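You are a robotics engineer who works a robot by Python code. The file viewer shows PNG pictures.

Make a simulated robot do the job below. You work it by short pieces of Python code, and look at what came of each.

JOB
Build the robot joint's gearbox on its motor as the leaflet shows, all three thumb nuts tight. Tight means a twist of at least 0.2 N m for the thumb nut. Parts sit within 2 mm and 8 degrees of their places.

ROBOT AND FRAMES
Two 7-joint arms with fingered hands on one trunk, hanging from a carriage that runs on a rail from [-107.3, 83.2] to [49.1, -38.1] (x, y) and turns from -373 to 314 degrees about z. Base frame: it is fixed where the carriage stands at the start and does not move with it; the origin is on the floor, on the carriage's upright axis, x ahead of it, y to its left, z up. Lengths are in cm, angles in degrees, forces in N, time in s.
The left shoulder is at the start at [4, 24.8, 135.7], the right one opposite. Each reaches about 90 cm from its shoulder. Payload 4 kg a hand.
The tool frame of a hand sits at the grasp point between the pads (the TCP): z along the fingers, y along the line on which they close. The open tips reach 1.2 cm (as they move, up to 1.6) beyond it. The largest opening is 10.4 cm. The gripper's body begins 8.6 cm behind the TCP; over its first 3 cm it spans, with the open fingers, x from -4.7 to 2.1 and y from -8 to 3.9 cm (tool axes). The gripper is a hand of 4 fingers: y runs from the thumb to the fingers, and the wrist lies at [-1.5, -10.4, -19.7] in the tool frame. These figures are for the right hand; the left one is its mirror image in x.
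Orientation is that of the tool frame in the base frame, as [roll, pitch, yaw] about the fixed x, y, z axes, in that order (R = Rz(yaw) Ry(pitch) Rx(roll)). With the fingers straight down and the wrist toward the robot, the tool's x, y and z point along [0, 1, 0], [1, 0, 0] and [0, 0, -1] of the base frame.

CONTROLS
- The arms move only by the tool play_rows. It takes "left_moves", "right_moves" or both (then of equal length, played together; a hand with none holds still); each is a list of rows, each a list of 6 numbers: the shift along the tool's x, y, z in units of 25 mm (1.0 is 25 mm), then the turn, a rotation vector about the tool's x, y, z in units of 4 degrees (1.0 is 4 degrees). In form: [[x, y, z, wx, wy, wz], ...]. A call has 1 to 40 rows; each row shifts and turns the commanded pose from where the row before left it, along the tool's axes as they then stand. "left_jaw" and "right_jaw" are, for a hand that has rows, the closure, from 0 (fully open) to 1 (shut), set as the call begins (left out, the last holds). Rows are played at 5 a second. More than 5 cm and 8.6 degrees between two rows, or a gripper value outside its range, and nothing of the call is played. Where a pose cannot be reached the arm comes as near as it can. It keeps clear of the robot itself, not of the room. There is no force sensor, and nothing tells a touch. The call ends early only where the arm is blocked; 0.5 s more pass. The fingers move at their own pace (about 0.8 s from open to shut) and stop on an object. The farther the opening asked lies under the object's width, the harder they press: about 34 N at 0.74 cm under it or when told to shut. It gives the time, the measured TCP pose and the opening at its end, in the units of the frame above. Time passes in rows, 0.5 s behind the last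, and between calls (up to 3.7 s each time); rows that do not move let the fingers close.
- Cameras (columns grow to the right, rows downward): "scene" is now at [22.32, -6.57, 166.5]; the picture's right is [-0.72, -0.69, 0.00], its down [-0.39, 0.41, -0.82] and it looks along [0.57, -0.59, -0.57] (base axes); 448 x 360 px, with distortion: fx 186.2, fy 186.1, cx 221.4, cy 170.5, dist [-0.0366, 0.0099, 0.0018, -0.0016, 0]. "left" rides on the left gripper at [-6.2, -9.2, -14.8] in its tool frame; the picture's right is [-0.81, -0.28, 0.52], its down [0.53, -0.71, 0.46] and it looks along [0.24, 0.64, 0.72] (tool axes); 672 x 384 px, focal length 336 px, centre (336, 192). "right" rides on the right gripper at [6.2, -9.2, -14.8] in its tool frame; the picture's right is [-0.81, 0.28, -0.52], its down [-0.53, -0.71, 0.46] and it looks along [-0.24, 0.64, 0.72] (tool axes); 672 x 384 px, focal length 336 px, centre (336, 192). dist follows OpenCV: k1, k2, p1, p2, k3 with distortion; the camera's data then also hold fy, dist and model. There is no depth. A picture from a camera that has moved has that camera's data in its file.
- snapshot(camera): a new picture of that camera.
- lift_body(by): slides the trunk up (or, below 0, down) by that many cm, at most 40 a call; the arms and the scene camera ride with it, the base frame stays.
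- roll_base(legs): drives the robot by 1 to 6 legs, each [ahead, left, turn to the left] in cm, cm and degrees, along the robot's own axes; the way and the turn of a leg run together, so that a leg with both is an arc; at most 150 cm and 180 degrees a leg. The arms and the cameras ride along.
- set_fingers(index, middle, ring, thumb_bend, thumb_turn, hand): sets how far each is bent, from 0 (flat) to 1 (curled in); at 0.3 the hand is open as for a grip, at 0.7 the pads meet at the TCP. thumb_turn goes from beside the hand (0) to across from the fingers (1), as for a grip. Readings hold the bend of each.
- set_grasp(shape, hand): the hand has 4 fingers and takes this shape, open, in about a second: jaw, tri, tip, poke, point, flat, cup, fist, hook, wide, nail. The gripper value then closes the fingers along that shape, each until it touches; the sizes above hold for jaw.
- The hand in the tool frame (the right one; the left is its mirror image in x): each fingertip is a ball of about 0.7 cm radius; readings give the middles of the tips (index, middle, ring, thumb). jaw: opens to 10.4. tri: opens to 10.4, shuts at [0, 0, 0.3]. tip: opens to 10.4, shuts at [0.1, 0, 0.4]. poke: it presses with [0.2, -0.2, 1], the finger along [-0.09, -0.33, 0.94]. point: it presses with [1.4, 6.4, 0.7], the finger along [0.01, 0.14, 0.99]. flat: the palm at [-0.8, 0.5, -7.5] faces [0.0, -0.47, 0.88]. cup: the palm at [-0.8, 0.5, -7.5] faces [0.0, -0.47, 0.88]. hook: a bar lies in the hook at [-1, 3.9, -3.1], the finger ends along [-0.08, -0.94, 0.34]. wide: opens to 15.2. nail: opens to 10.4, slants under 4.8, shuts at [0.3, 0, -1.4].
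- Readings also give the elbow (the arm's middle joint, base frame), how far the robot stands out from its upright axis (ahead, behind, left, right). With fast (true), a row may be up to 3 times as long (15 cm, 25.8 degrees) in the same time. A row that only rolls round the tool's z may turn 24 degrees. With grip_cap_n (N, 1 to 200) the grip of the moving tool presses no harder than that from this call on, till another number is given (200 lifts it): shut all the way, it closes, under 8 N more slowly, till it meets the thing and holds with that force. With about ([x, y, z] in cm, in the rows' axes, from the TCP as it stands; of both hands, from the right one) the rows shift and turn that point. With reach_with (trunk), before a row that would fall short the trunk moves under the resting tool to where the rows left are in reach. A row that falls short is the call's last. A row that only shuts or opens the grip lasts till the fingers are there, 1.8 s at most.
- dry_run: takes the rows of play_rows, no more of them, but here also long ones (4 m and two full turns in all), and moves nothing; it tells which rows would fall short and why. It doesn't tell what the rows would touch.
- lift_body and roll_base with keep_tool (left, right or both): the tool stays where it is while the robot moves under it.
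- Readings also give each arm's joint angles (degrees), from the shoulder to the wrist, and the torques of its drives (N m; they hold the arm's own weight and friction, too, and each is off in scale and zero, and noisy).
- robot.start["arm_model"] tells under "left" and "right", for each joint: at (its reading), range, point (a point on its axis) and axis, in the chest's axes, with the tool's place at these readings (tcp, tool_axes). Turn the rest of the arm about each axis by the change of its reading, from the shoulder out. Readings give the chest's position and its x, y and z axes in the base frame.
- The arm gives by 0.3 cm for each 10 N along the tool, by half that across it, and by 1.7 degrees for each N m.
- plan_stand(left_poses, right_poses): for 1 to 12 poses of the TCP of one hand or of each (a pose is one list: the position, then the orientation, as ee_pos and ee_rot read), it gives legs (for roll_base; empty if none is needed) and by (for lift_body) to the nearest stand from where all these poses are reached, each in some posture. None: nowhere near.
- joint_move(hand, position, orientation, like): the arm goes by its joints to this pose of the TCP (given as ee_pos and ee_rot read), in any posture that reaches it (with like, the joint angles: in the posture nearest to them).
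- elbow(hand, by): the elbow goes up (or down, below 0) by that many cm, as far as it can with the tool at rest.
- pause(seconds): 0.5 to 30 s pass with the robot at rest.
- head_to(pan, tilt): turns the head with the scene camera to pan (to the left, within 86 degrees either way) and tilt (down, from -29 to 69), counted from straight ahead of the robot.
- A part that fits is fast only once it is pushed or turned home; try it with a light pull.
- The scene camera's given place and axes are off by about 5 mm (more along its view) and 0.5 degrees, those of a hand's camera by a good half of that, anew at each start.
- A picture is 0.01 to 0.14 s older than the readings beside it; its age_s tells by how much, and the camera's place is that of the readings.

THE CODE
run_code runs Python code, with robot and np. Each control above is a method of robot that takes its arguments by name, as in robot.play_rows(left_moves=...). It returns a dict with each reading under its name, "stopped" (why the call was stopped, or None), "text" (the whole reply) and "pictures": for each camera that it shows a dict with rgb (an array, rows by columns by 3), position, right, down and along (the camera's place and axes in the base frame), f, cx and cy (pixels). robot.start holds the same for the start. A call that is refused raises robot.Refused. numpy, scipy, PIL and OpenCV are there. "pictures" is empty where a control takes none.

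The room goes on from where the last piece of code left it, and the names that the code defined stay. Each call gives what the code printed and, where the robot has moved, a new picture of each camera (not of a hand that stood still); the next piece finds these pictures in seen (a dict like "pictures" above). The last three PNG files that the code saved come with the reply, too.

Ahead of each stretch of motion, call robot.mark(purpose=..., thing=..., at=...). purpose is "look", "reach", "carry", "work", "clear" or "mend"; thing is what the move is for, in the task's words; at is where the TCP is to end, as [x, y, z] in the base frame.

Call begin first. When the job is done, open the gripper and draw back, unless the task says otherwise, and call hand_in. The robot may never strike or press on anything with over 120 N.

Request:
begin()

```text
The code runs in /workdir/runs/start0.
clock: 0.0
left_ee_pos: [45.69, -5.53, 115.29]
left_ee_rot: [-179.9, 0.0, 90.1]
left_gripper_width: 10.38
left_shape: jaw
left_bend: [0.3, 0.3, 0.3, 0.3, 0.97]
left_fingertips: [[-0.56, 5.83, 0.28], [1.12, 5.84, 0.36], [2.79, 6.04, 0.02], [0.07, -5.94, 0.21]]
left_joint angles: [29.5, -11.6, -43.2, 112.9, -15.0, -114.6, 36.3]
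left_joint torques: [13.16, -7.51, 2.36, 5.97, -0.28, 0.45, 0.01]
left_elbow: [21.59, 16.53, 109.92]
right_ee_pos: [43.15, -45.87, 117.67]
right_ee_rot: [180.0, 0.1, 89.9]
right_gripper_width: 10.35
right_shape: jaw
right_bend: [0.3, 0.3, 0.3, 0.3, 0.97]
right_fingertips: [[0.57, 5.87, 0.32], [-1.1, 5.92, 0.3], [-2.82, 5.88, -0.01], [0.01, -5.91, 0.21]]
right_joint angles: [-9.3, 54.5, 33.0, 125.3, 59.9, -89.2, 12.2]
right_joint torques: [6.19, 11.83, 6.45, 3.39, -0.19, 0.75, -0.04]
right_elbow: [3.55, -52.11, 118.15]
trunk travel left (down, up): [-47.9, 28.4]
robot x, y, heading: [0.09, 0.38, 0.2]
stands out: [53.2, 9.4, 31.5, 59.7]
chest position: [0.01, -0.05, 135.7]
chest axes: [[1.0, 0.0, 0.0], [0.0, 1.0, 0.0], [0.0, 0.0, 1.0]]
head pan, tilt: [-46.1, 34.5]
at 0 s; pictures: scene, right, left
```

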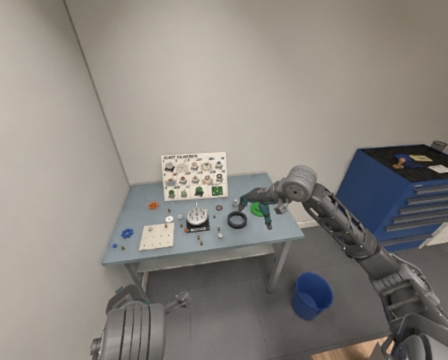

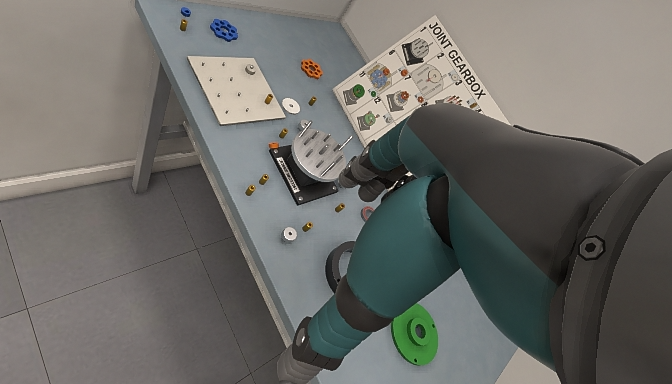

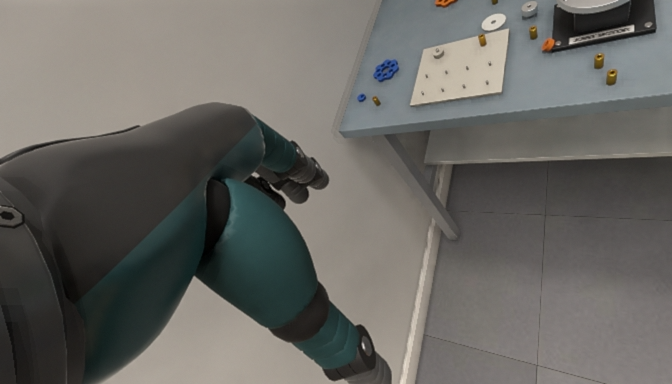

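```python
import os, cv2
from PIL import Image
print(os.getcwd(), os.listdir('.'))
print(robot.start.keys())
for k,v in robot.start['pictures'].items():
    print(k, {a:(b if a!='rgb' else b.shape) for a,b in v.items()})
print(robot.start['arm_model'])
def up(img,name,s=3,box=None):
    if box: img=img[box[1]:box[3],box[0]:box[2]]
    Image.fromarray(cv2.resize(img,None,fx=s,fy=s,interpolation=cv2.INTER_CUBIC)).save(name)
P=robot.start['pictures']
up(P['scene']['rgb'],'a.png',6,(95,140,315,280))
up(P['right']['rgb'],'b.png',3,(130,0,540,384))
up(P['left']['rgb'],'c.png',4,(330,0,672,150))
```

```text
/workdir/runs/start0 ['now.json', '.link', '.new', '.mark', '.shown', 'printed.txt', 'pics']
dict_keys(['stopped', 'text', 'clock', 'left_ee_pos', 'left_ee_rot', 'left_gripper_width', 'left_shape', 'left_bend', 'left_fingertips', 'left_joint angles', 'left_joint torques', 'left_elbow', 'right_ee_pos', 'right_ee_rot', 'right_gripper_width', 'right_shape', 'right_bend', 'right_fingertips', 'right_joint angles', 'right_joint torques', 'right_elbow', 'trunk travel left (down, up)', 'robot x, y, heading', 'stands out', 'chest position', 'chest axes', 'head pan, tilt', 'pictures', 'arm_model'])
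scene {'position': array([ 22.32,  -6.57, 166.5 ]), 'right': array([-0.7208, -0.6931,  0.    ]), 'down': array([-0.3929,  0.4086, -0.8238]), 'along': array([ 0.571 , -0.5939, -0.5668]), 'f': 186.2, 'cx': 221.4, 'cy': 170.5, 'fy': 186.1, 'dist': array([-0.0366,  0.0099,  0.0018, -0.0016,  0.    ]), 'model': 'radial', 'age_s': 0.026, 'rgb': (360, 448, 3)}
right {'position': array([ 33.96, -39.76, 132.52]), 'right': array([ 0.2738, -0.8106,  0.5176]), 'down': array([-0.7133, -0.5322, -0.456 ]), 'along': array([ 0.6451, -0.2444, -0.7239]), 'f': 336.1, 'cx': 336.0, 'cy': 192.0, 'age_s': 0.051, 'rgb': (384, 672, 3)}
left {'position': array([ 36.49, -11.68, 130.09]), 'right': array([-0.2754, -0.8105, -0.517 ]), 'down': array([-0.7132,  0.5329, -0.4555]), 'along': array([ 0.6447,  0.2433, -0.7248]), 'f': 336.1, 'cx': 336.0, 'cy': 192.0, 'age_s': 0.027, 'rgb': (384, 672, 3)}
{'left': {'at': [29.52, -11.63, -43.18, 112.94, -14.97, -114.65, 36.35], 'range': [[-66.0, 170.0], [-23.0, 147.0], [-147.0, 147.0], [2.0, 144.0], [-164.0, 164.0], [-115.0, 115.0], [-172.0, 172.0]], 'point': [[4.0, 17.65, 0.0], [4.0, 24.83, 0.0], [8.7, 22.86, -8.29], [21.4, 16.22, -26.18], [27.2, 8.79, -19.32], [35.17, -4.09, -0.82], [38.48, -4.09, -5.22]], 'axis': [[0.0, -1.0, 0.0], [0.8702, 0.0, 0.4927], [-0.4826, 0.2016, 0.8523], [-0.6679, -0.7142, -0.2092], [-0.3336, 0.5387, -0.7736], [-0.4734, -0.8054, -0.3567], [-0.6018, 0.0001, 0.7986]], 'slides': [False, False, False, False, False, False, False], 'tcp': [45.62, -5.59, -20.55], 'tool_axes': [[0.0, 1.0, 0.0], [1.0, 0.0, 0.0], [0.0, 0.0, -1.0]]}, 'right': {'at': [-9.33, 54.47, 32.99, 125.25, 59.92, -89.21, 12.21], 'range': [[-66.0, 170.0], [-23.0, 147.0], [-147.0, 147.0], [2.0, 144.0], [-164.0, 164.0], [-115.0, 115.0], [-172.0, 172.0]], 'point': [[4.0, -17.65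, 0.0], [4.0, -24.83, 0.0], [3.08, -32.75, -5.58], [3.71, -52.21, -17.68], [13.95, -52.44, -12.09], [32.8, -47.38, 1.7], [36.11, -47.38, -2.69]], 'axis': [[0.0, -1.0, 0.0], [-0.9868, 0.0, 0.1621], [-0.0942, -0.8139, -0.5734], [-0.4267, -0.4874, 0.7618], [0.7889, 0.2114, 0.5771], [0.1688, -0.9774, 0.1272], [0.6017, 0.0, -0.7987]], 'slides': [False, False, False, False, False, False, False], 'tcp': [43.24, -45.88, -18.02], 'tool_axes': [[0.0, 1.0, 0.0], [1.0, 0.0, -0.0002], [-0.0002, 0.0, -1.0]]}}
at 0 s; pictures: a.png, b.png, c.png
```

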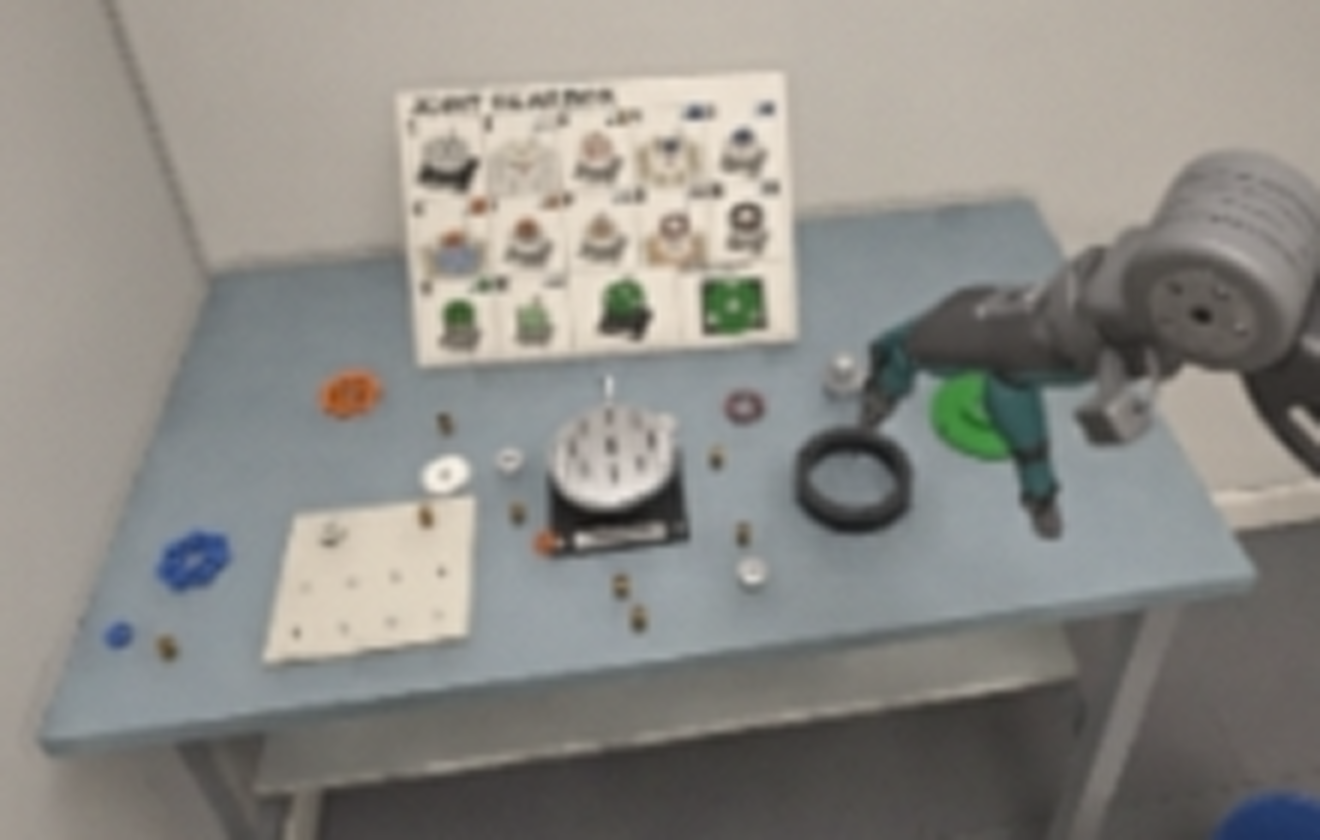

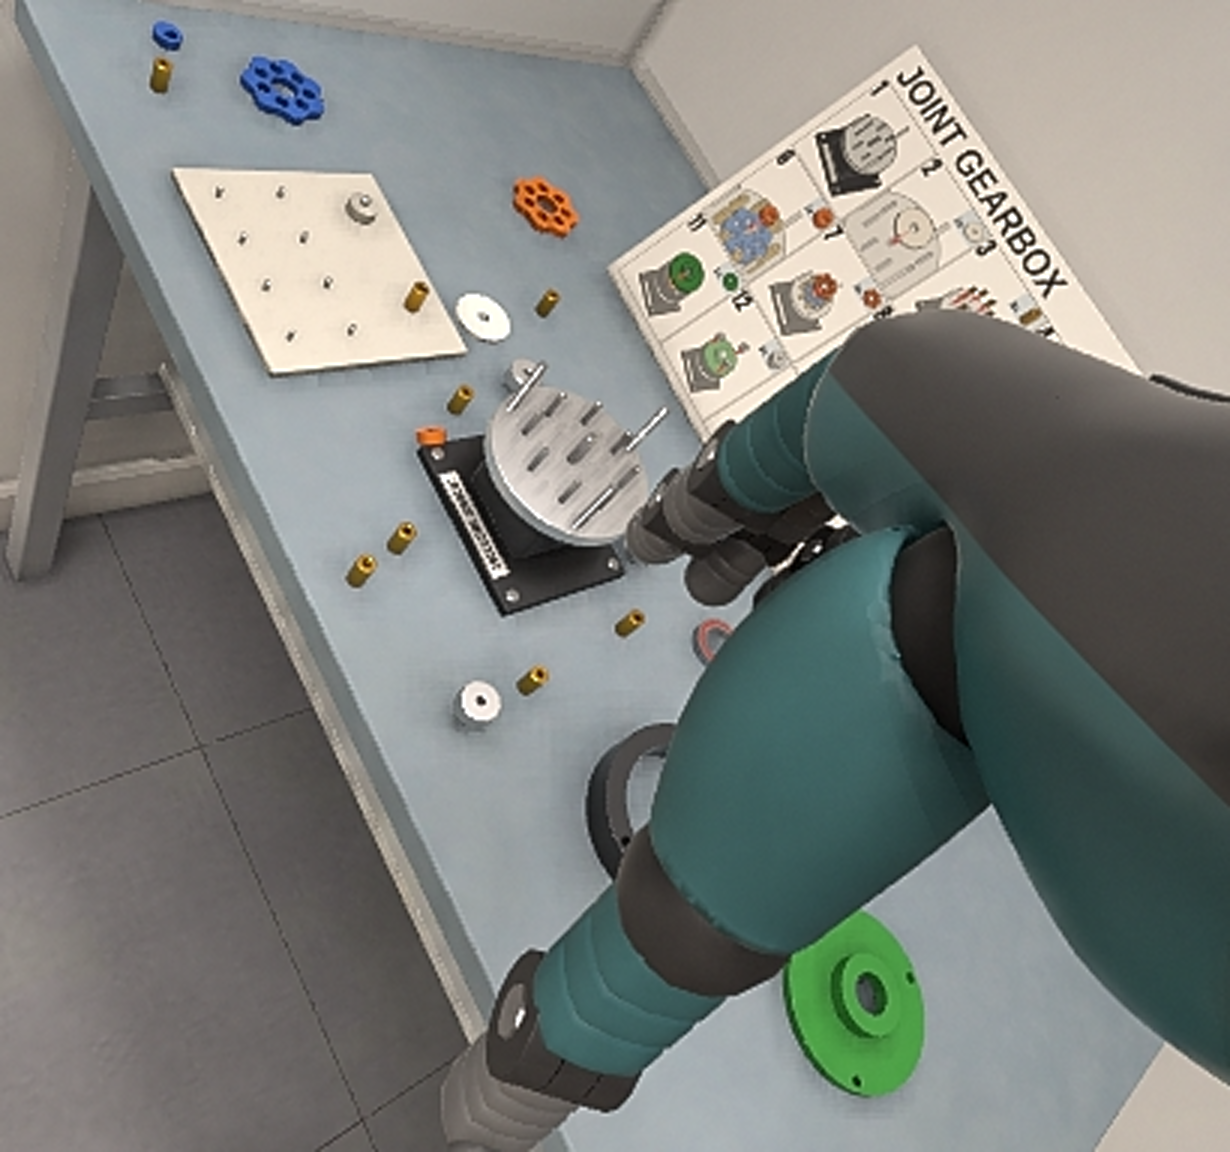

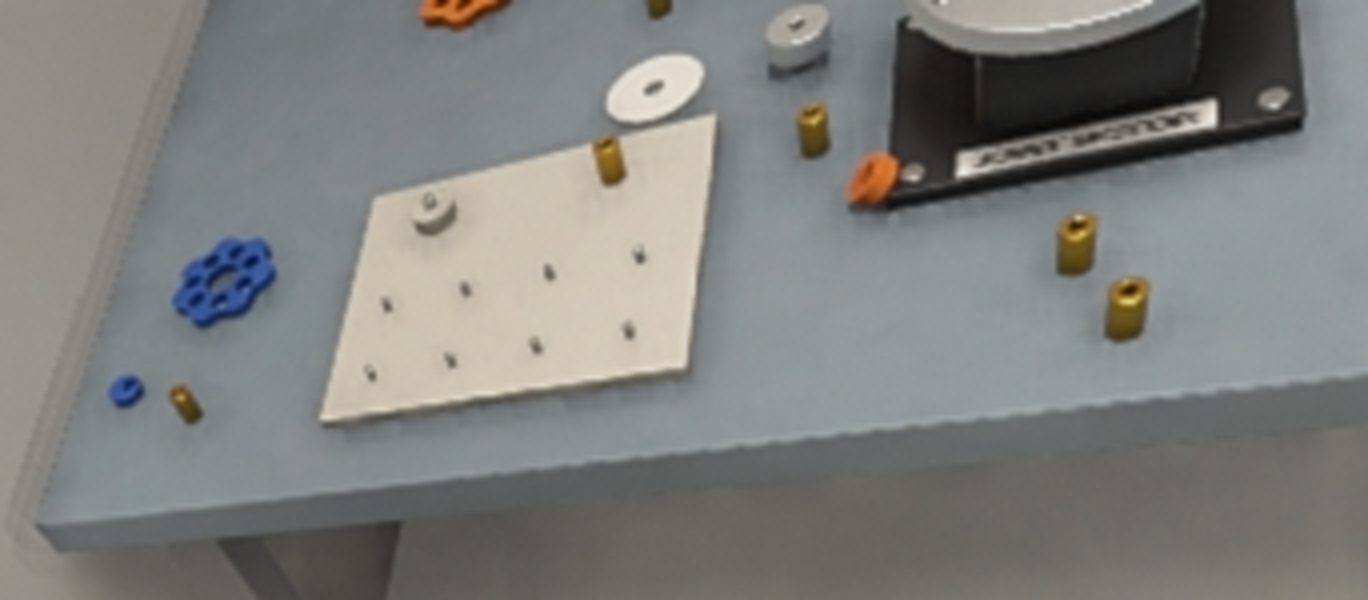

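```python
import time
from scipy.spatial.transform import Rotation as Rot
def ray(c,u,v):
    if 'dist' in c and c['dist'] is not None:
        K=np.array([[c['f'],0,c['cx']],[0,c.get('fy',c['f']),c['cy']],[0,0,1]])
        x,y=cv2.undistortPoints(np.array([[[u,v]]],float),K,np.array(c['dist'],float))[0,0]
    else:
        x=(u-c['cx'])/c['f']; y=(v-c['cy'])/c['f']
    d=x*np.array(c['right'])+y*np.array(c['down'])+np.array(c['along'])
    return np.array(c['position'],float), d/np.linalg.norm(d)
def proj(c,p):
    p=np.atleast_2d(np.array(p,float))-np.array(c['position'])
    x=p@np.array(c['right']);y=p@np.array(c['down']);z=p@np.array(c['along'])
    x=x/z;y=y/z
    if 'dist' in c and c['dist'] is not None:
        k1,k2,p1,p2,k3=c['dist']; r2=x*x+y*y
        f=1+k1*r2+k2*r2**2+k3*r2**3
        x,y=x*f+2*p1*x*y+p2*(r2+2*x*x), y*f+p1*(r2+2*y*y)+2*p2*x*y
    return np.stack([c['f']*x+c['cx'],c.get('fy',c['f'])*y+c['cy']],-1)
def onz(c,u,v,z):
    o,d=ray(c,u,v); return o+d*(z-o[2])/d[2]
def tri(obs):
    A=np.zeros((3,3));b=np.zeros(3);R=[]
    for c,u,v in obs:
        o,d=ray(c,u,v); M=np.eye(3)-np.outer(d,d);A+=M;b+=M@o;R.append((o,M))
    p=np.linalg.solve(A,b)
    return p,[round(float(np.linalg.norm(M@(p-o))),2) for o,M in R]
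np.set_printoptions(precision=2,suppress=True,linewidth=160)
S,Rr,L=P['scene'],P['right'],P['left']
fs=lambda x,y:(S,95+(x+.5)/6-.5,140+(y+.5)/6-.5)
fr=lambda x,y:(Rr,130+(x+.5)/3-.5,(y+.5)/3-.5)
fl=lambda x,y:(L,330+(x+.5)/4-.5,(y+.5)/4-.5)
print('white',tri([fs(446,474),fr(483,317),fl(654,89)]))
print('blue disc',tri([fs(194,561),fr(283,90),fl(224,281)]))
print('blue cam',tri([fs(119,634),fr(167,34),fl(126,388)]))
print('board c',tri([fs(265,660),fr(173,170),fl(321,418)]))
print('board c',tri([fs(469,636),fr(272,372),fl(687,368)]))
print('board c',tri([fs(474,497),fr(466,351),fl(716,115)]))
print('board c',tri([fs(295,515),fr(373,175),fl(373,197)]))
print('leaf TL',tri([fs(396,92),fr(918,45)]))
print('leaf BL',tri([fs(419,366),fr(609,270)]))
print('green',tri([fs(990,412),fr(870,992)]))
for n,(x,y) in dict(tFL=(45,742),tFR=(1255,570),tBL=(208,275),tBR=(1030,197),leafBR=(798,340),ring=(853,478),mot=(612,480)).items():
    print(n,onz(*fs(x,y),76))
```

```text
white (array([ 97.75, -39.67,  78.57]), [0.39, 0.39, 0.34])
blue disc (array([106.03, -17.16,  78.62]), [0.15, 0.28, 0.27])
blue cam (array([102.9 ,  -9.06,  78.89]), [0.12, 0.31, 0.21])
board c (array([ 90.98, -16.86,  79.05]), [0.24, 0.39, 0.15])
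board c (array([ 80.03, -30.44,  79.36]), [0.36, 0.29, 0.19])
board c (array([ 92.93, -39.96,  78.96]), [0.48, 0.39, 0.43])
board c (array([104.11, -26.4 ,  78.61]), [0.2, 0.36, 0.28])
leaf TL (array([127.44, -56.92, 104.41]), [0.2, 0.2])
leaf BL (array([115.7 , -46.91,  76.57]), [0.17, 0.17])
green (array([ 68.21, -94.03,  68.44]), [0.15, 0.15])
tFL [99.75 -0.74 76.  ]
tFR [ 34.18 -87.42  76.  ]
tBL [150.78 -37.46  76.  ]
tBR [  84.12 -125.7    76.  ]
leafBR [ 87.81 -81.07  76.  ]
ring [ 69.52 -69.46  76.  ]
mot [ 87.33 -51.98  76.  ]
at 0 s; pictures: none, as the robot has not moved
```

```python
from scipy.optimize import least_squares
AM=robot.start['arm_model']
def rodr(a,th):
    K=np.array([[0,-a[2],a[1]],[a[2],0,-a[0]],[-a[1],a[0],0]])
    return np.eye(3)+np.sin(th)*K+(1-np.cos(th))*K@K
def fk(h,q,full=False):
    m=AM[h];R=np.eye(3);t=np.zeros(3);pts=[];axs=[]
    for i in range(7):
        a=np.array(m['axis'][i]);a=a/np.linalg.norm(a);p=np.array(m['point'][i])
        pts.append(R@p+t);axs.append(R@a)
        Ri=rodr(a,np.radians(q[i]-m['at'][i]))
        t=t+R@(p-Ri@p);R=R@Ri
    pos=R@np.array(m['tcp'])+t; RR=R@np.array(m['tool_axes']).T
    return (pos,RR,np.array(pts),np.array(axs)) if full else (pos,RR)
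def ik(h,p,R,q0,it=60):
    lo,hi=np.array(AM[h]['range']).T; q=np.array(q0,float)
    for _ in range(it):
        pos,RR,pts,axs=fk(h,q,True)
        e=np.r_[p-pos,20*Rot.from_matrix(R@RR.T).as_rotvec()]
        if np.linalg.norm(e)<0.02: break
        J=np.vstack([np.cross(axs,pos-pts).T,20*axs.T])
        w=np.ones(7)
        for k in range(3):
            Jw=J*w
            dq=np.degrees(w*(Jw.T@np.linalg.solve(Jw@Jw.T+1.0*np.eye(6),e)))
            bad=((q<=lo+1.01)&(dq<0))|((q>=hi-1.01)&(dq>0))
            if not bad.any(): break
            w[bad]=0
        dq*=min(1,15/max(abs(dq).max(),1e-9))
        q=np.clip(q+dq,lo+1,hi-1)
    return q,np.linalg.norm(e)
def Rz(d): return rodr([0,0,1],np.radians(d))
def Rx(d): return rodr([1,0,0],np.radians(d))
def Ry(d): return rodr([0,1,0],np.radians(d))
R0=np.array([[0,1,0],[1,0,0],[0,0,-1.]])
def Rdown(yaw): return Rz(yaw)@R0   # yaw = heading of tool y
for h in ['left','right']:
  for ahead in [38,44,50]:
    for dz in [-55,-48,-40,-33]:
        tgt=np.array([ahead,12,dz]);res=[]
        y0=-20 if h=='left' else 40
        q,e=ik(h,tgt,Rdown(y0),AM[h]['at'],200)
        for sg in [-1,1]:
            qq=q.copy();y=y0
            while abs(y-y0)<250:
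                q2,e=ik(h,tgt,Rdown(y+sg*10),qq)
                if e>0.1:break
                y+=sg*10;qq=q2
            res.append(y)
        print(h,ahead,dz,res,q.round())
TH=-37.5
Tm=Rz(TH)
toT=lambda p:np.array(p)@Tm
for n,p in dict(white=[97.75,-39.67,78.57],bd=[106.03,-17.16,78.6],bc=[102.9,-9.06,78.9],TL=[127.4,-56.9,104.4],BL=[115.7,-46.9,76.6]).items(): print(n,toT(p))
for n,(x,y) in dict(tFL=(45,742),tFR=(1255,570),tBL=(208,275),tBR=(1030,197),leafBL=(419,366),leafBR=(798,340),ring=(853,490),mot=(612,500),green=(990,412),od=(350,394),bear=(744,407),nut=(843,375)).items():
    print(n,toT(onz(*fs(x,y),78.3)))
```

```text
left 38 -55 [-250, 120] [ -7.  31. -39. 110.   1. -51.  30.]
left 38 -48 [-260, 100] [ -8.  32. -34. 122.   5. -61.  27.]
left 38 -40 [-260, 80] [ -7.  29. -29. 133.   8. -75.  23.]
left 38 -33 [-260, 70] [ -3.  24. -25. 140.  11. -89.  19.]
left 44 -55 [-230, 140] [  0.  26. -37. 102.   7. -51.  23.]
left 44 -48 [-230, 100] [ -1.  27. -32. 113.  10. -62.  21.]
left 44 -40 [-240, 80] [  1.  24. -27. 123.  12. -75.  17.]
left 44 -33 [-240, 70] [  5.  20. -23. 130.  14. -88.  14.]
left 50 -55 [-170, 150] [  8.  22. -35.  92.  12. -50.  17.]
left 50 -48 [-210, 110] [  8.  22. -31. 103.  14. -62.  15.]
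left 50 -40 [-220, 90] [  9.  20. -26. 113.  15. -75.  13.]
left 50 -33 [-230, 70] [ 13.  16. -22. 119.  16. -87.  11.]
right 38 -55 [-70, 170] [ 10.   4. -57.  88.  -2. -54.  20.]
right 38 -48 [-60, 200] [ 14.   7. -60.  99.   2. -65.  24.]
right 38 -40 [-40, 250] [ 23.   9. -63. 109.   8. -77.  28.]
right 38 -33 [-30, 250] [ 32.   9. -64. 115.  15. -86.  33.]
right 44 -55 [-50, 140] [ 18.   2. -56.  78.   5. -51.  18.]
right 44 -48 [-70, 160] [ 22.   6. -58.  90.   9. -62.  21.]
right 44 -40 [-50, 180] [ 29.   8. -60. 100.  14. -73.  25.]
right 44 -33 [-30, 210] [ 37.   8. -61. 106.  20. -81.  29.]
right 50 -55 [-40, 110] [ 26.  -1. -56.  66.  13. -47.  14.]
right 50 -48 [-50, 130] [ 29.   3. -57.  79.  15. -58.  17.]
right 50 -40 [-70, 150] [ 35.   5. -58.  89.  20. -68.  21.]
right 50 -33 [-40, 160] [ 42.   6. -58.  95.  25. -76.  24.]
white [101.7   28.03  78.57]
bd [94.57 50.93 78.6 ]
bc [87.15 55.45 78.9 ]
TL [135.71  32.41 104.4 ]
BL [120.34  33.23  76.6 ]
tFL [78.11 58.83 78.3 ]
tFR [ 78.84 -47.1   78.3 ]
tBL [139.36  60.7   78.3 ]
tBR [140.17 -47.07  78.3 ]
leafBL [118.68  32.74  78.3 ]
leafBR [116.54 -10.37  78.3 ]
ring [ 94.   -11.92  78.3 ]
mot [96.37 11.94 78.3 ]
green [102.16 -28.83  78.3 ]
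od [115.28  39.84  78.3 ]
bear [106.93  -2.71  78.3 ]
nut [110.12 -14.33  78.3 ]
at 0 s; pictures: none, as the robot has not moved
```

```python
robot.mark(purpose='reach',thing='the gearbox parts on the table',at=[76,-65,115])
r=robot.roll_base(legs=[[0,0,-37.9],[54,0,0]])
print(r['text'])
r=robot.head_to(pan=12,tilt=58)
print(r['text'])
```

```text
clock: 5.2
left_ee_pos: [74.51, -65.58, 115.17]
left_ee_rot: [180.0, 0.0, 51.6]
left_gripper_width: 10.38
left_shape: jaw
left_bend: [0.3, 0.3, 0.3, 0.3, 0.97]
left_fingertips: [[-0.56, 5.83, 0.28], [1.12, 5.84, 0.36], [2.79, 6.04, 0.02], [0.07, -5.94, 0.21]]
left_joint angles: [29.5, -11.6, -43.2, 112.9, -15.0, -114.6, 36.4]
left_joint torques: [13.12, -7.73, 2.28, 5.73, -0.31, 0.53, 0.02]
left_elbow: [69.53, -33.08, 109.36]
right_ee_pos: [47.67, -95.64, 117.65]
right_ee_rot: [-180.0, 0.0, 51.6]
right_gripper_width: 10.35
right_shape: jaw
right_bend: [0.3, 0.3, 0.3, 0.3, 0.97]
right_fingertips: [[0.57, 5.87, 0.32], [-1.1, 5.92, 0.3], [-2.82, 5.88, -0.01], [0.01, -5.91, 0.21]]
right_joint angles: [-9.3, 54.5, 33.0, 125.3, 59.9, -89.2, 12.2]
right_joint torques: [6.26, 11.67, 6.41, 3.35, -0.15, 0.74, -0.04]
right_elbow: [12.73, -76.06, 118.24]
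trunk travel left (down, up): [-47.9, 28.4]
robot x, y, heading: [42.39, -32.9, -38.5]
stands out: [53.2, 9.4, 31.5, 59.7]
chest position: [42.21, -32.84, 135.76]
chest axes: [[0.7837, -0.6212, 0.0001], [0.6212, 0.7837, -0.0002], [0.0, 0.0003, 1.0]]
head pan, tilt: [-46.1, 34.5]
clock: 6.9
left_ee_pos: [74.54, -65.57, 115.16]
left_ee_rot: [180.0, 0.0, 51.6]
left_gripper_width: 10.38
left_shape: jaw
left_bend: [0.3, 0.3, 0.3, 0.3, 0.97]
left_fingertips: [[-0.56, 5.83, 0.28], [1.12, 5.84, 0.36], [2.79, 6.04, 0.02], [0.07, -5.94, 0.21]]
left_joint angles: [29.5, -11.6, -43.2, 112.9, -15.0, -114.6, 36.3]
left_joint torques: [12.75, -7.53, 1.95, 6.2, -0.34, 0.44, -0.03]
left_elbow: [69.53, -33.08, 109.36]
right_ee_pos: [47.7, -95.63, 117.63]
right_ee_rot: [-180.0, 0.0, 51.6]
right_gripper_width: 10.35
right_shape: jaw
right_bend: [0.3, 0.3, 0.3, 0.3, 0.97]
right_fingertips: [[0.57, 5.87, 0.32], [-1.1, 5.92, 0.3], [-2.82, 5.88, -0.01], [0.01, -5.91, 0.21]]
right_joint angles: [-9.3, 54.5, 33.0, 125.3, 59.9, -89.2, 12.2]
right_joint torques: [6.23, 11.89, 6.48, 3.39, -0.18, 0.74, -0.01]
right_elbow: [12.99, -75.9, 118.38]
trunk travel left (down, up): [-47.9, 28.4]
robot x, y, heading: [42.41, -32.93, -38.5]
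stands out: [53.2, 9.4, 31.5, 59.7]
chest position: [42.24, -32.84, 135.75]
chest axes: [[0.7837, -0.6212, 0.0], [0.6212, 0.7837, 0.0], [0.0, 0.0, 1.0]]
head pan, tilt: [12.0, 58.0]
at 7 s; pictures: scene, right, left
```

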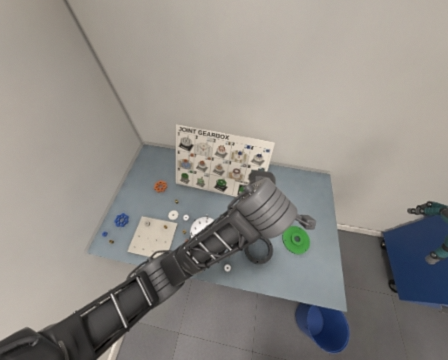

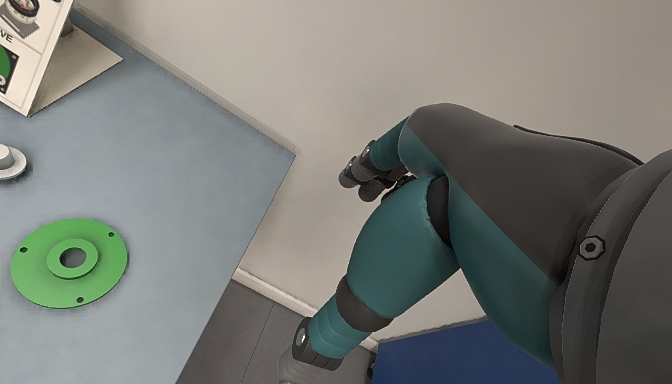

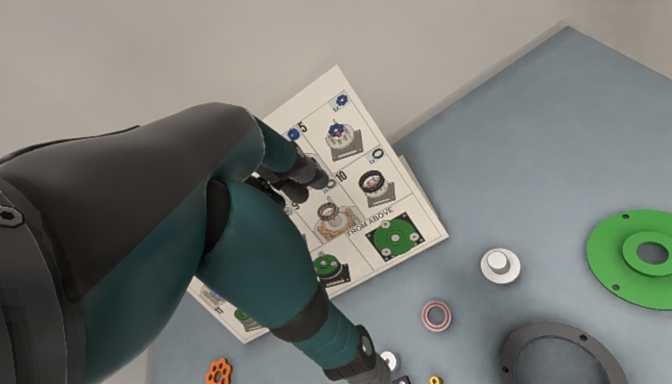

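```python
TH=-38.4; Wm=Rz(TH); Wo=np.array([42.3,-32.9,0])
toW=lambda p:(np.array(p,float)-Wo)@Wm
toB=lambda p:Wm@np.array(p,float)+Wo
def camW(c):
    c=dict(c); c['position']=toW(c['position'])
    for k in ['right','down','along']: c[k]=np.array(c[k])@Wm
    return c
ST={'r':r}
def cur(h):
    r=ST['r']
    return toW(r[h+'_ee_pos']), Wm.T@Rot.from_euler('xyz',r[h+'_ee_rot'],degrees=True).as_matrix()
PICS={}
def keep(name):
    PICS[name]={k:camW(v) for k,v in seen.items()}
    return PICS[name]
PICS['start']={k:camW(v) for k,v in P.items()}
A=keep('stand')
up(A['scene']['rgb'],'a.png',5,(80,115,360,315))
up(A['left']['rgb'],'b.png',3,(200,40,672,384))
print(cur('left'),cur('right'))
print({k:v['position'] for k,v in A.items()})
```

```text
(array([ 45.56,  -5.58, 115.16]), array([[-0.,  1.,  0.],
       [ 1., -0., -0.],
       [ 0.,  0., -1.]])) (array([ 43.2 , -45.81, 117.63]), array([[-0.,  1., -0.],
       [ 1., -0.,  0.],
       [ 0., -0., -1.]]))
{'scene': array([ 22.84,   1.51, 163.13]), 'right': array([ 33.87, -39.65, 132.64]), 'left': array([ 36.27, -11.64, 130.  ])}
at 7 s; pictures: a.png, b.png
```

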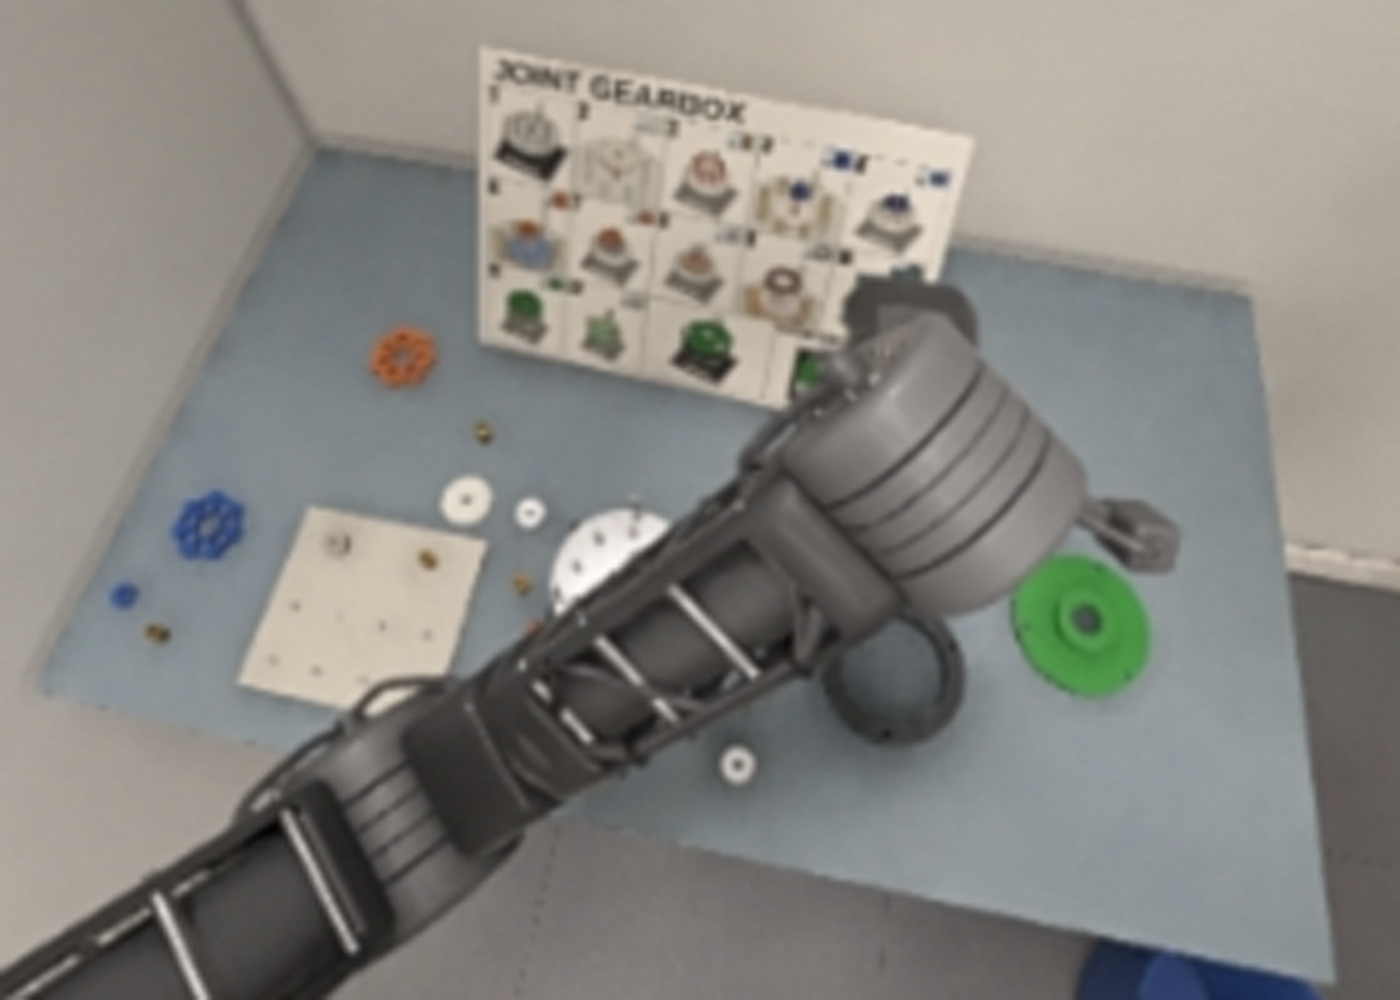

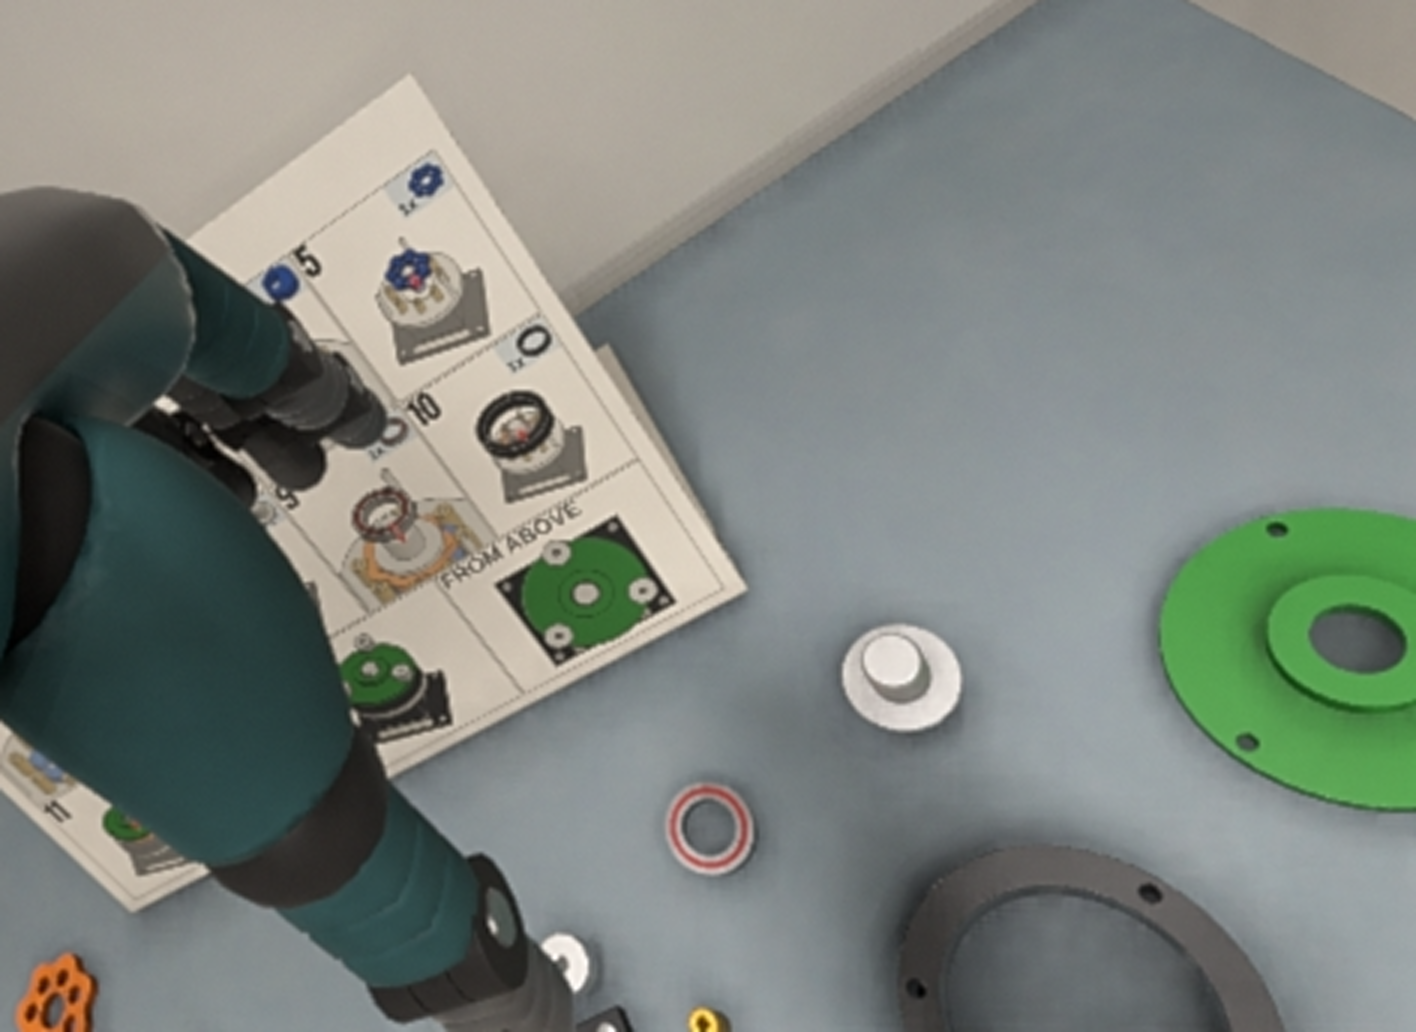

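```python
def mk(c,s,x0,y0): return lambda x,y:(c,x0+(x+.5)/s-.5,y0+(y+.5)/s-.5)
S0=PICS['start']
fs=mk(S0['scene'],6,95,140);fr=mk(S0['right'],3,130,0);fl=mk(S0['left'],4,330,0)
gs=mk(A['scene'],5,80,115);gl=mk(A['left'],3,200,40)
TL=tri([fs(396,92),fr(918,45),gs(481,46)]);TR=tri([fs(783,72),gs(975,138),gl(411,73)])
BL=tri([fs(419,366),fr(609,270),gs(478,343),gl(134,912)]);BR=tri([fs(798,340),gl(747,590),(A['right'],27,117)])
print(TL,TR,BL,BR,sep='\n')
print('green',tri([gs(1083,619),gl(1357,637),(A['right'],73,258)]))
print('white',tri([fs(446,474),fr(483,317),fl(654,89),gs(466,500)]))
print('bluedisc',tri([fs(194,561),fr(283,90),fl(224,281),gs(209,525)]))
print('nut1',tri([fs(751,570),fr(481,700),gs(738,764)]))
print('nut2',tri([fs(510,459),fl(796,23),gs(529,512)]))
print('nut3',tri([fr(363,201),fl(430,203),gs(339,541)]))
print('flange',tri([fs(843,366),gl(890,660)]))
for n,(x,y) in dict(FL=(42,690),FR=(1336,980),BL=(315,150),BR=(1251,289),od=(403,357),bc=(124,594),ring=(894,675)).items(): print(n,onz(*gs(x,y),78.3))
```

```text
(array([ 77.77,  32.88, 105.87]), [0.61, 0.91, 0.69])
(array([ 75.22,  -9.34, 106.57]), [0.66, 0.39, 0.67])
(array([61.72, 32.96, 80.16]), [0.72, 1.13, 0.67, 0.22])
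(array([60.83, -9.2 , 79.56]), [0.8, 0.43, 0.4])
green (array([ 46.4 , -27.29,  79.99]), [0.68, 0.68, 0.07])
white (array([45.97, 28.65, 80.09]), [0.58, 0.76, 0.22, 0.62])
bluedisc (array([38.85, 51.02, 79.93]), [0.37, 0.68, 0.18, 0.55])
nut1 (array([29.57,  0.24, 81.8 ]), [0.6, 0.77, 0.41])
nut2 (array([44.98, 22.24, 82.75]), [0.26, 0.41, 0.17])
nut3 (array([39.42, 38.11, 81.61]), [0.4, 0.22, 0.28])
flange (array([ 52.63, -12.63,  83.5 ]), [0.58, 0.58])
FL [22.48 59.59 78.3 ]
FR [ 24.23 -46.08  78.3 ]
BL [82.68 61.83 78.3 ]
BR [ 85.64 -45.19  78.3 ]
od [58.99 41.16 78.3 ]
bc [31.29 56.87 78.3 ]
ring [ 38.97 -11.24  78.3 ]
at 7 s; pictures: none, as the robot has not moved
```

```python
from scipy.spatial.transform import Slerp
from scipy.optimize import minimize
CAMT={}
for h in ['left','right']:
    p,R=cur(h);c=A[h]
    CAMT[h]=dict(pos=R.T@(c['position']-p),ax=R.T@np.array([c['right'],c['down'],c['along']]).T)
    print(h,CAMT[h]['pos'],CAMT[h]['ax'].T.round(4).tolist())
def camat(h,p,R):
    ax=R@CAMT[h]['ax']
    return dict(position=p+R@CAMT[h]['pos'],right=ax[:,0],down=ax[:,1],along=ax[:,2],f=336.1,cx=336.,cy=192.)
CMD={h:cur(h) for h in ['left','right']}
def ang(Ra,Rb): return np.degrees(np.linalg.norm(Rot.from_matrix(Ra.T@Rb).as_rotvec()))
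def path(start,wps,v=4.0,w=8.0,blend=2.0,n=None,ease=True):
    # wps: list of (p,R[,v]); dense, corner-rounded, eased
    Ps=[np.array(start[0],float)];Rs=[start[1]];T=[0.]
    for wp in wps:
        p=np.array(wp[0],float);R=wp[1] if wp[1] is not None else Rs[-1];vv=wp[2] if len(wp)>2 else v
        d=max(np.linalg.norm(p-Ps[-1])/vv,ang(Rs[-1],R)/w,1e-3)
        Ps.append(p);Rs.append(R);T.append(T[-1]+d)
    T=np.array(T);Ps=np.array(Ps);sl=Slerp(T,Rot.from_matrix(Rs))
    tot=T[-1]; a=min(2.0,tot) if ease else 0
    N=int(np.ceil(tot+a-1e-6)) if n is None else n
    N=max(N,1)
    tt=np.linspace(0,tot+a,N+1)[1:]
    def s(t):
        if a==0: return t
        if t<a: return t*t/(2*a)
        if t>tot: return tot-(tot+a-t)**2/(2*a)
        return t-a/2
    out=[]
    for t in tt:
        u=min(max(s(t),0),tot)
        b=min(blend/2,u,tot-u)
        us=np.linspace(u-b,u+b,9)
        p=np.array([np.interp(us,T,Ps[:,k]).mean() for k in range(3)])
        out.append((p,sl(np.clip(us,0,tot)).mean().as_matrix()))
    out[-1]=(Ps[-1],Rs[-1])
    return out
def torows(start,poses):
    p,R=start;rows=[]
    for q,Q in poses:
        rows.append([float(x) for x in np.r_[R.T@(q-p)/2.5,np.degrees(Rot.from_matrix(R.T@Q).as_rotvec())/4]]);p,R=q,Q
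    return rows
def report(hs):
    r=ST['r']
    for h in hs:
        p,R=cur(h);pc,Rc=CMD[h]
        print(h,'at',p,'err',p-pc,'rot err',np.degrees(Rot.from_matrix(R@Rc.T).as_rotvec()),'w',r[h+'_gripper_width'],'q',r[h+'_joint angles'])
    if r['stopped']: print('STOPPED',r['stopped'])
def play(left=None,right=None,lj=None,rj=None,dry=False,quiet=False,**kw):
    PS={h:list(x) for h,x in [('left',left),('right',right)] if x is not None}
    N=max(len(x) for x in PS.values())
    for h in PS: PS[h]+= [PS[h][-1]]*(N-len(PS[h]))
    if dry:
        r=robot.dry_run(**{h+'_moves':torows(CMD[h],PS[h]) for h in PS}); print(r['text']); return r
    for i in range(0,N,40):
        a={h+'_moves':torows(CMD[h],PS[h][i:i+40]) for h in PS}
        if lj is not None: a['left_jaw']=float(lj)
        if rj is not None: a['right_jaw']=float(rj)
        r=robot.play_rows(**a,**kw);ST['r']=r
        for h in PS: CMD[h]=PS[h][i:i+40][-1]
        if r['stopped']:
            print(r['text']); report(PS)
            for h in PS: CMD[h]=cur(h)
            raise RuntimeError('stopped')
    if not quiet: report(PS)
    return r
def mark(purpose,thing,p): robot.mark(purpose=purpose,thing=thing,at=[round(float(x),1) for x in toB(p)])
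handpoly=np.array([(278,384),(280,352),(305,320),(335,295),(350,245),(378,205),(358,198),(338,178),(372,142),(415,106),(450,102),(520,126),(620,150),(672,145),(672,384)],np.float32)
LF=np.array([TL[0],TR[0],BR[0],BL[0]]);LF[:,2]-=.7
def leafpt(a,b): return (1-b)*((1-a)*LF[0]+a*LF[1])+b*((1-a)*LF[3]+a*LF[2])
def vis(h,p,R,pts):
    uv=proj(camat(h,p,R),pts)
    if h=='left': uv[:,0]=672-uv[:,0]
    return uv,np.array([min(u,v,672-u,384-v,-cv2.pointPolygonTest(handpoly,(float(u),float(v)),True)) for u,v in uv])
nl=np.cross(LF[1]-LF[0],LF[0]-LF[3]);nl/=np.linalg.norm(nl);print(nl)
def best(h,a0,a1,x0,wr=0.25):
    pts=np.array([leafpt(a,b) for a in np.linspace(a0,a1,4) for b in np.linspace(.12,.98,4)])
    def cost(x):
        R=Rz(x[3])@Ry(x[4])@Rx(x[5])@R0;uv,m=vis(h,x[:3],R,pts)
        g=uv.reshape(4,4,2);sx=np.linalg.norm(np.diff(g,axis=0),axis=2)/((a1-a0)*42/3);sy=np.linalg.norm(np.diff(g,axis=1),axis=2)/(.86*30/3)
        res=min(sx.min(),sy.min())
        return -10*res+3*np.maximum(0,8-m).sum()+wr*ang(R,R0)+5*max(0,12-(x[:3]-LF[0])@nl)+5*max(0,98-x[2]),res
    bs=None
    for k in range(6):
        o=minimize(lambda x:cost(x)[0],np.array(x0)+np.random.randn(6)*[3,3,3,10,10,10],method='Nelder-Mead',options=dict(maxiter=1500))
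        if bs is None or o.fun<bs.fun: bs=o
    return bs.x,cost(bs.x)
print(best('right',.02,.98,[50,-5,105,0,-10,0]))
print(best('right',.02,.6,[55,5,103,0,-10,0]))
print(best('right',.4,.98,[55,-10,103,0,-10,0]))
```

```text
left [ -6.06  -9.29 -14.84] [[-0.8095, -0.2763, 0.5179], [0.5342, -0.7126, 0.4549], [0.2433, 0.645, 0.7245]]
right [  6.16  -9.32 -15.01] [[-0.8101, 0.2748, -0.518], [-0.5335, -0.7119, 0.4567], [-0.2433, 0.6463, 0.7233]]
[-0.85  0.06  0.53]
(array([ 50.15,  -5.64, 112.69,  14.1 , -16.03,   1.01]), (np.float64(-68.78308316960997), np.float64(7.41409712690587)))
(array([ 58.46,   7.69,  99.84,   2.16, -17.29,  14.25]), (np.float64(-100.14982724121455), np.float64(10.582051759199882)))
(array([ 56.76,  -9.01,  98.97,  -1.88, -21.09,  16.59]), (np.float64(-101.45493970572606), np.float64(10.811135512487674)))
at 7 s; pictures: none, as the robot has not moved
```

```python
def ori(yaw,pitch=0,roll=0): return Rz(yaw)@Ry(pitch)@Rx(roll)@R0
pl=path(CMD['left'],[([42,33,98],ori(0))])
pr=path(CMD['right'],[([46,-25,110],ori(0,-10,8)),([56.5,-9,99.5],ori(-2,-21,16))])
play(left=pl,right=pr,dry=True)
mark('look','the leaflet',pr[-1][0])
play(left=pl,right=pr)
B=keep('leaf1')
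def rect(c,name=None,s=36,a0=0,a1=1):
    a,b=np.meshgrid(np.linspace(a0,a1,int(42*s*(a1-a0))),np.linspace(0,1,30*s))
    pts=leafpt(a.reshape(-1,1),b.reshape(-1,1));uv=proj(c,pts).reshape(*a.shape,2).astype(np.float32)
    im=cv2.remap(c['rgb'],uv[...,0],uv[...,1],cv2.INTER_CUBIC)
    if name: Image.fromarray(im).save(name)
    return im
rect(B['right'],'a.png');
```

```text
every row is in reach
left fingertips at the last pose, as now bent (base frame): [[99.8, -37.1, 97.7], [101.0, -35.9, 97.6], [102.1, -34.6, 98.0], [91.0, -29.4, 97.8]]
right fingertips at the last pose, as now bent (base frame): [[85.5, -78.1, 101.5], [84.7, -79.5, 101.1], [83.6, -80.8, 101.0], [76.8, -71.5, 97.3]]
left at [42.08 33.09 98.22] err [0.08 0.09 0.22] rot err [-0. -0.  0.] w 10.38 q [-19.8, 47.2, 2.0, 129.8, 28.0, -66.8, 29.5]
right at [56.41 -9.15 99.5 ] err [-0.09 -0.15  0.  ] rot err [0.08 0.07 0.05] w 10.37 q [7.6, 18.5, -28.1, 110.9, -2.1, -52.0, 43.0]
at 10 s; pictures: scene, right, left, a.png
```

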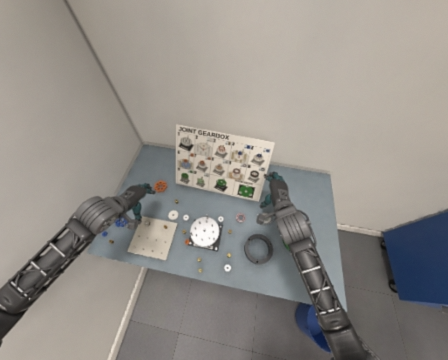

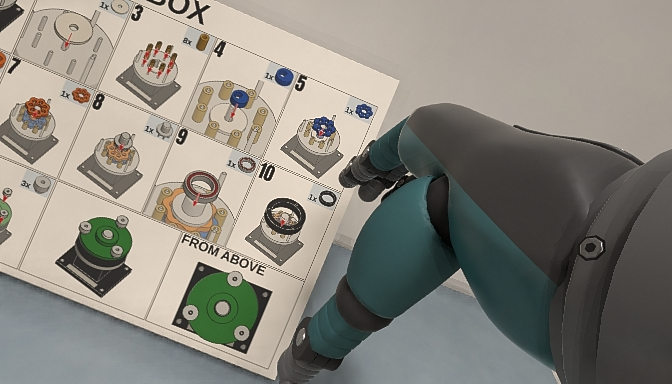

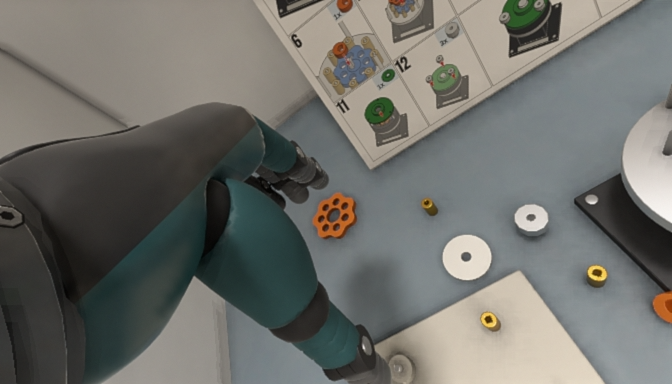

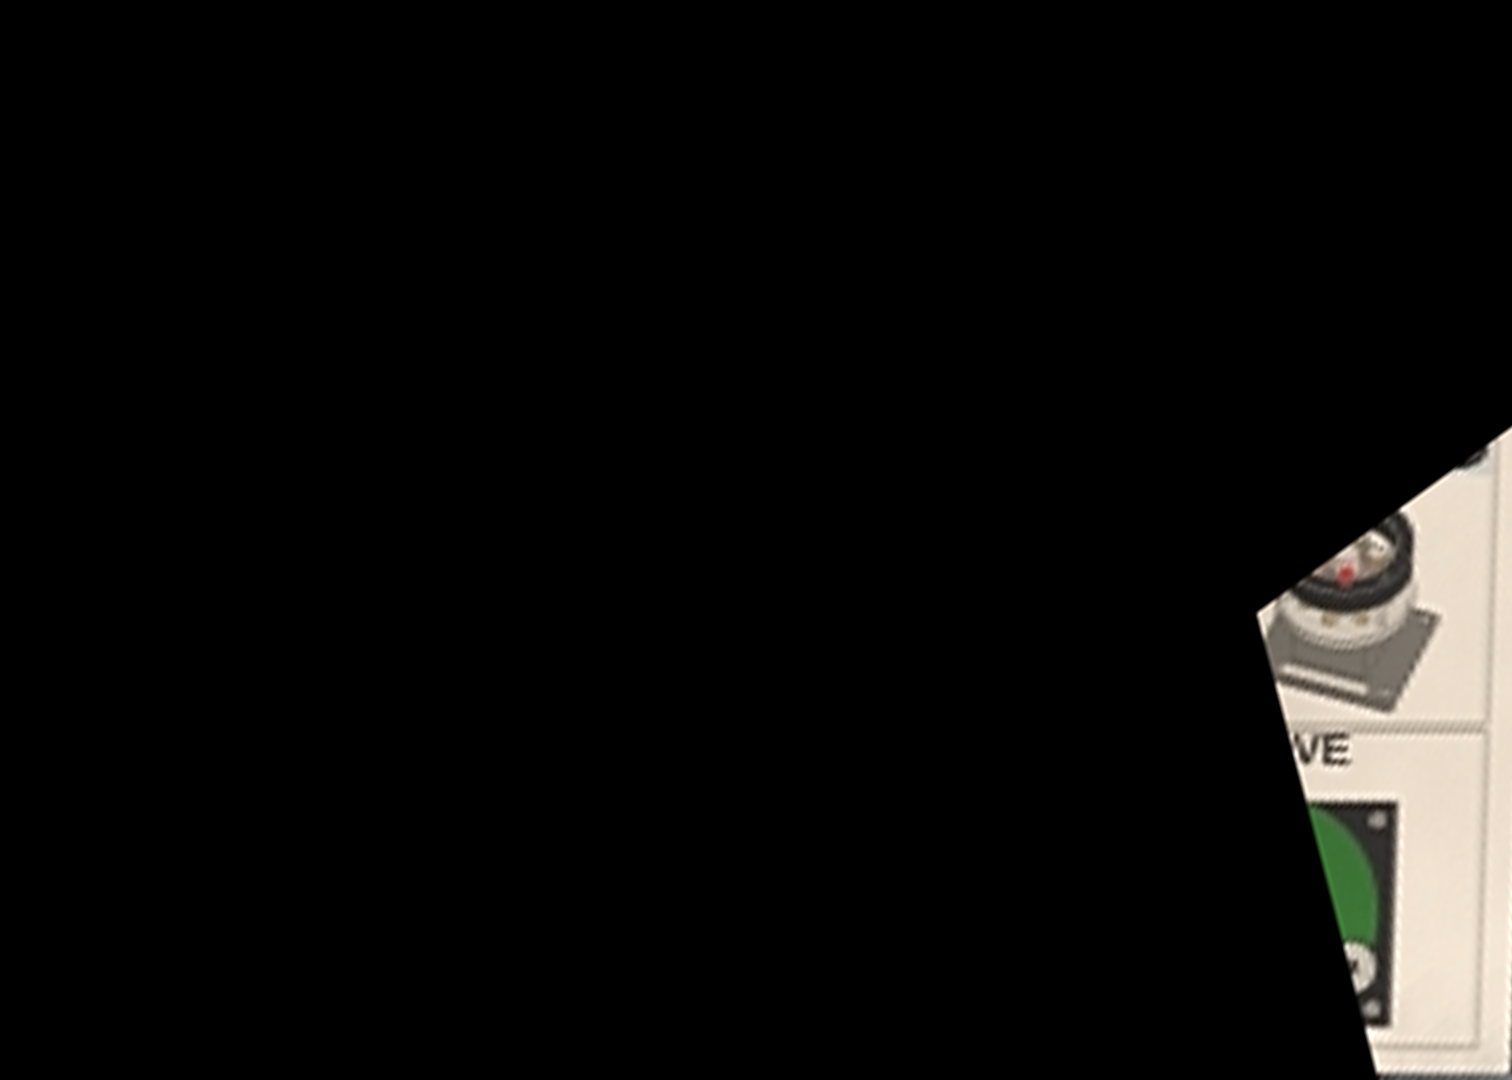

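```python
print(ST['r']['pictures'].keys())
B=keep('leaf1')
for h in ['left','right']:
    p,R=cur(h);print(R.T@(B[h]['position']-p), CMD[h][1].T@(B[h]['position']-CMD[h][0]))
s=robot.snapshot(camera='right');print(s.keys(), s['pictures']['right']['position'],seen['right']['position'],s['clock'])
def snap(cam,n=4):
    L_=[robot.snapshot(camera=cam) for _ in range(n)]
    ST['r']={**ST['r'],**{k:v for k,v in L_[-1].items() if k!='pictures'}}
    cs=[x['pictures'][cam] for x in L_]
    c=dict(cs[-1]);c['rgb']=np.mean([x['rgb'] for x in cs],0).round().astype(np.uint8)
    return camW(c)
c=snap('right');B['right']=c
rect(c,'a.png',s=44,a0=.2,a1=1)
up(B['left']['rgb'],'b.png',4,(270,0,600,180))
```

```text
dict_keys([])
[ -6.12  -9.41 -14.78] [ -6.03  -9.34 -15.  ]
[  6.25  -9.09 -14.81] [  6.08  -9.15 -14.9 ]
Traceback (most recent call last):
  File "code9", line 6, in <module>
    s=robot.snapshot(camera='right');print(s.keys(), s['pictures']['right']['position'],seen['right']['position'],s['clock'])
                                                                                                                  ~^^^^^^^^^
KeyError: 'clock'
at 10 s; pictures: none, as the robot has not moved
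```

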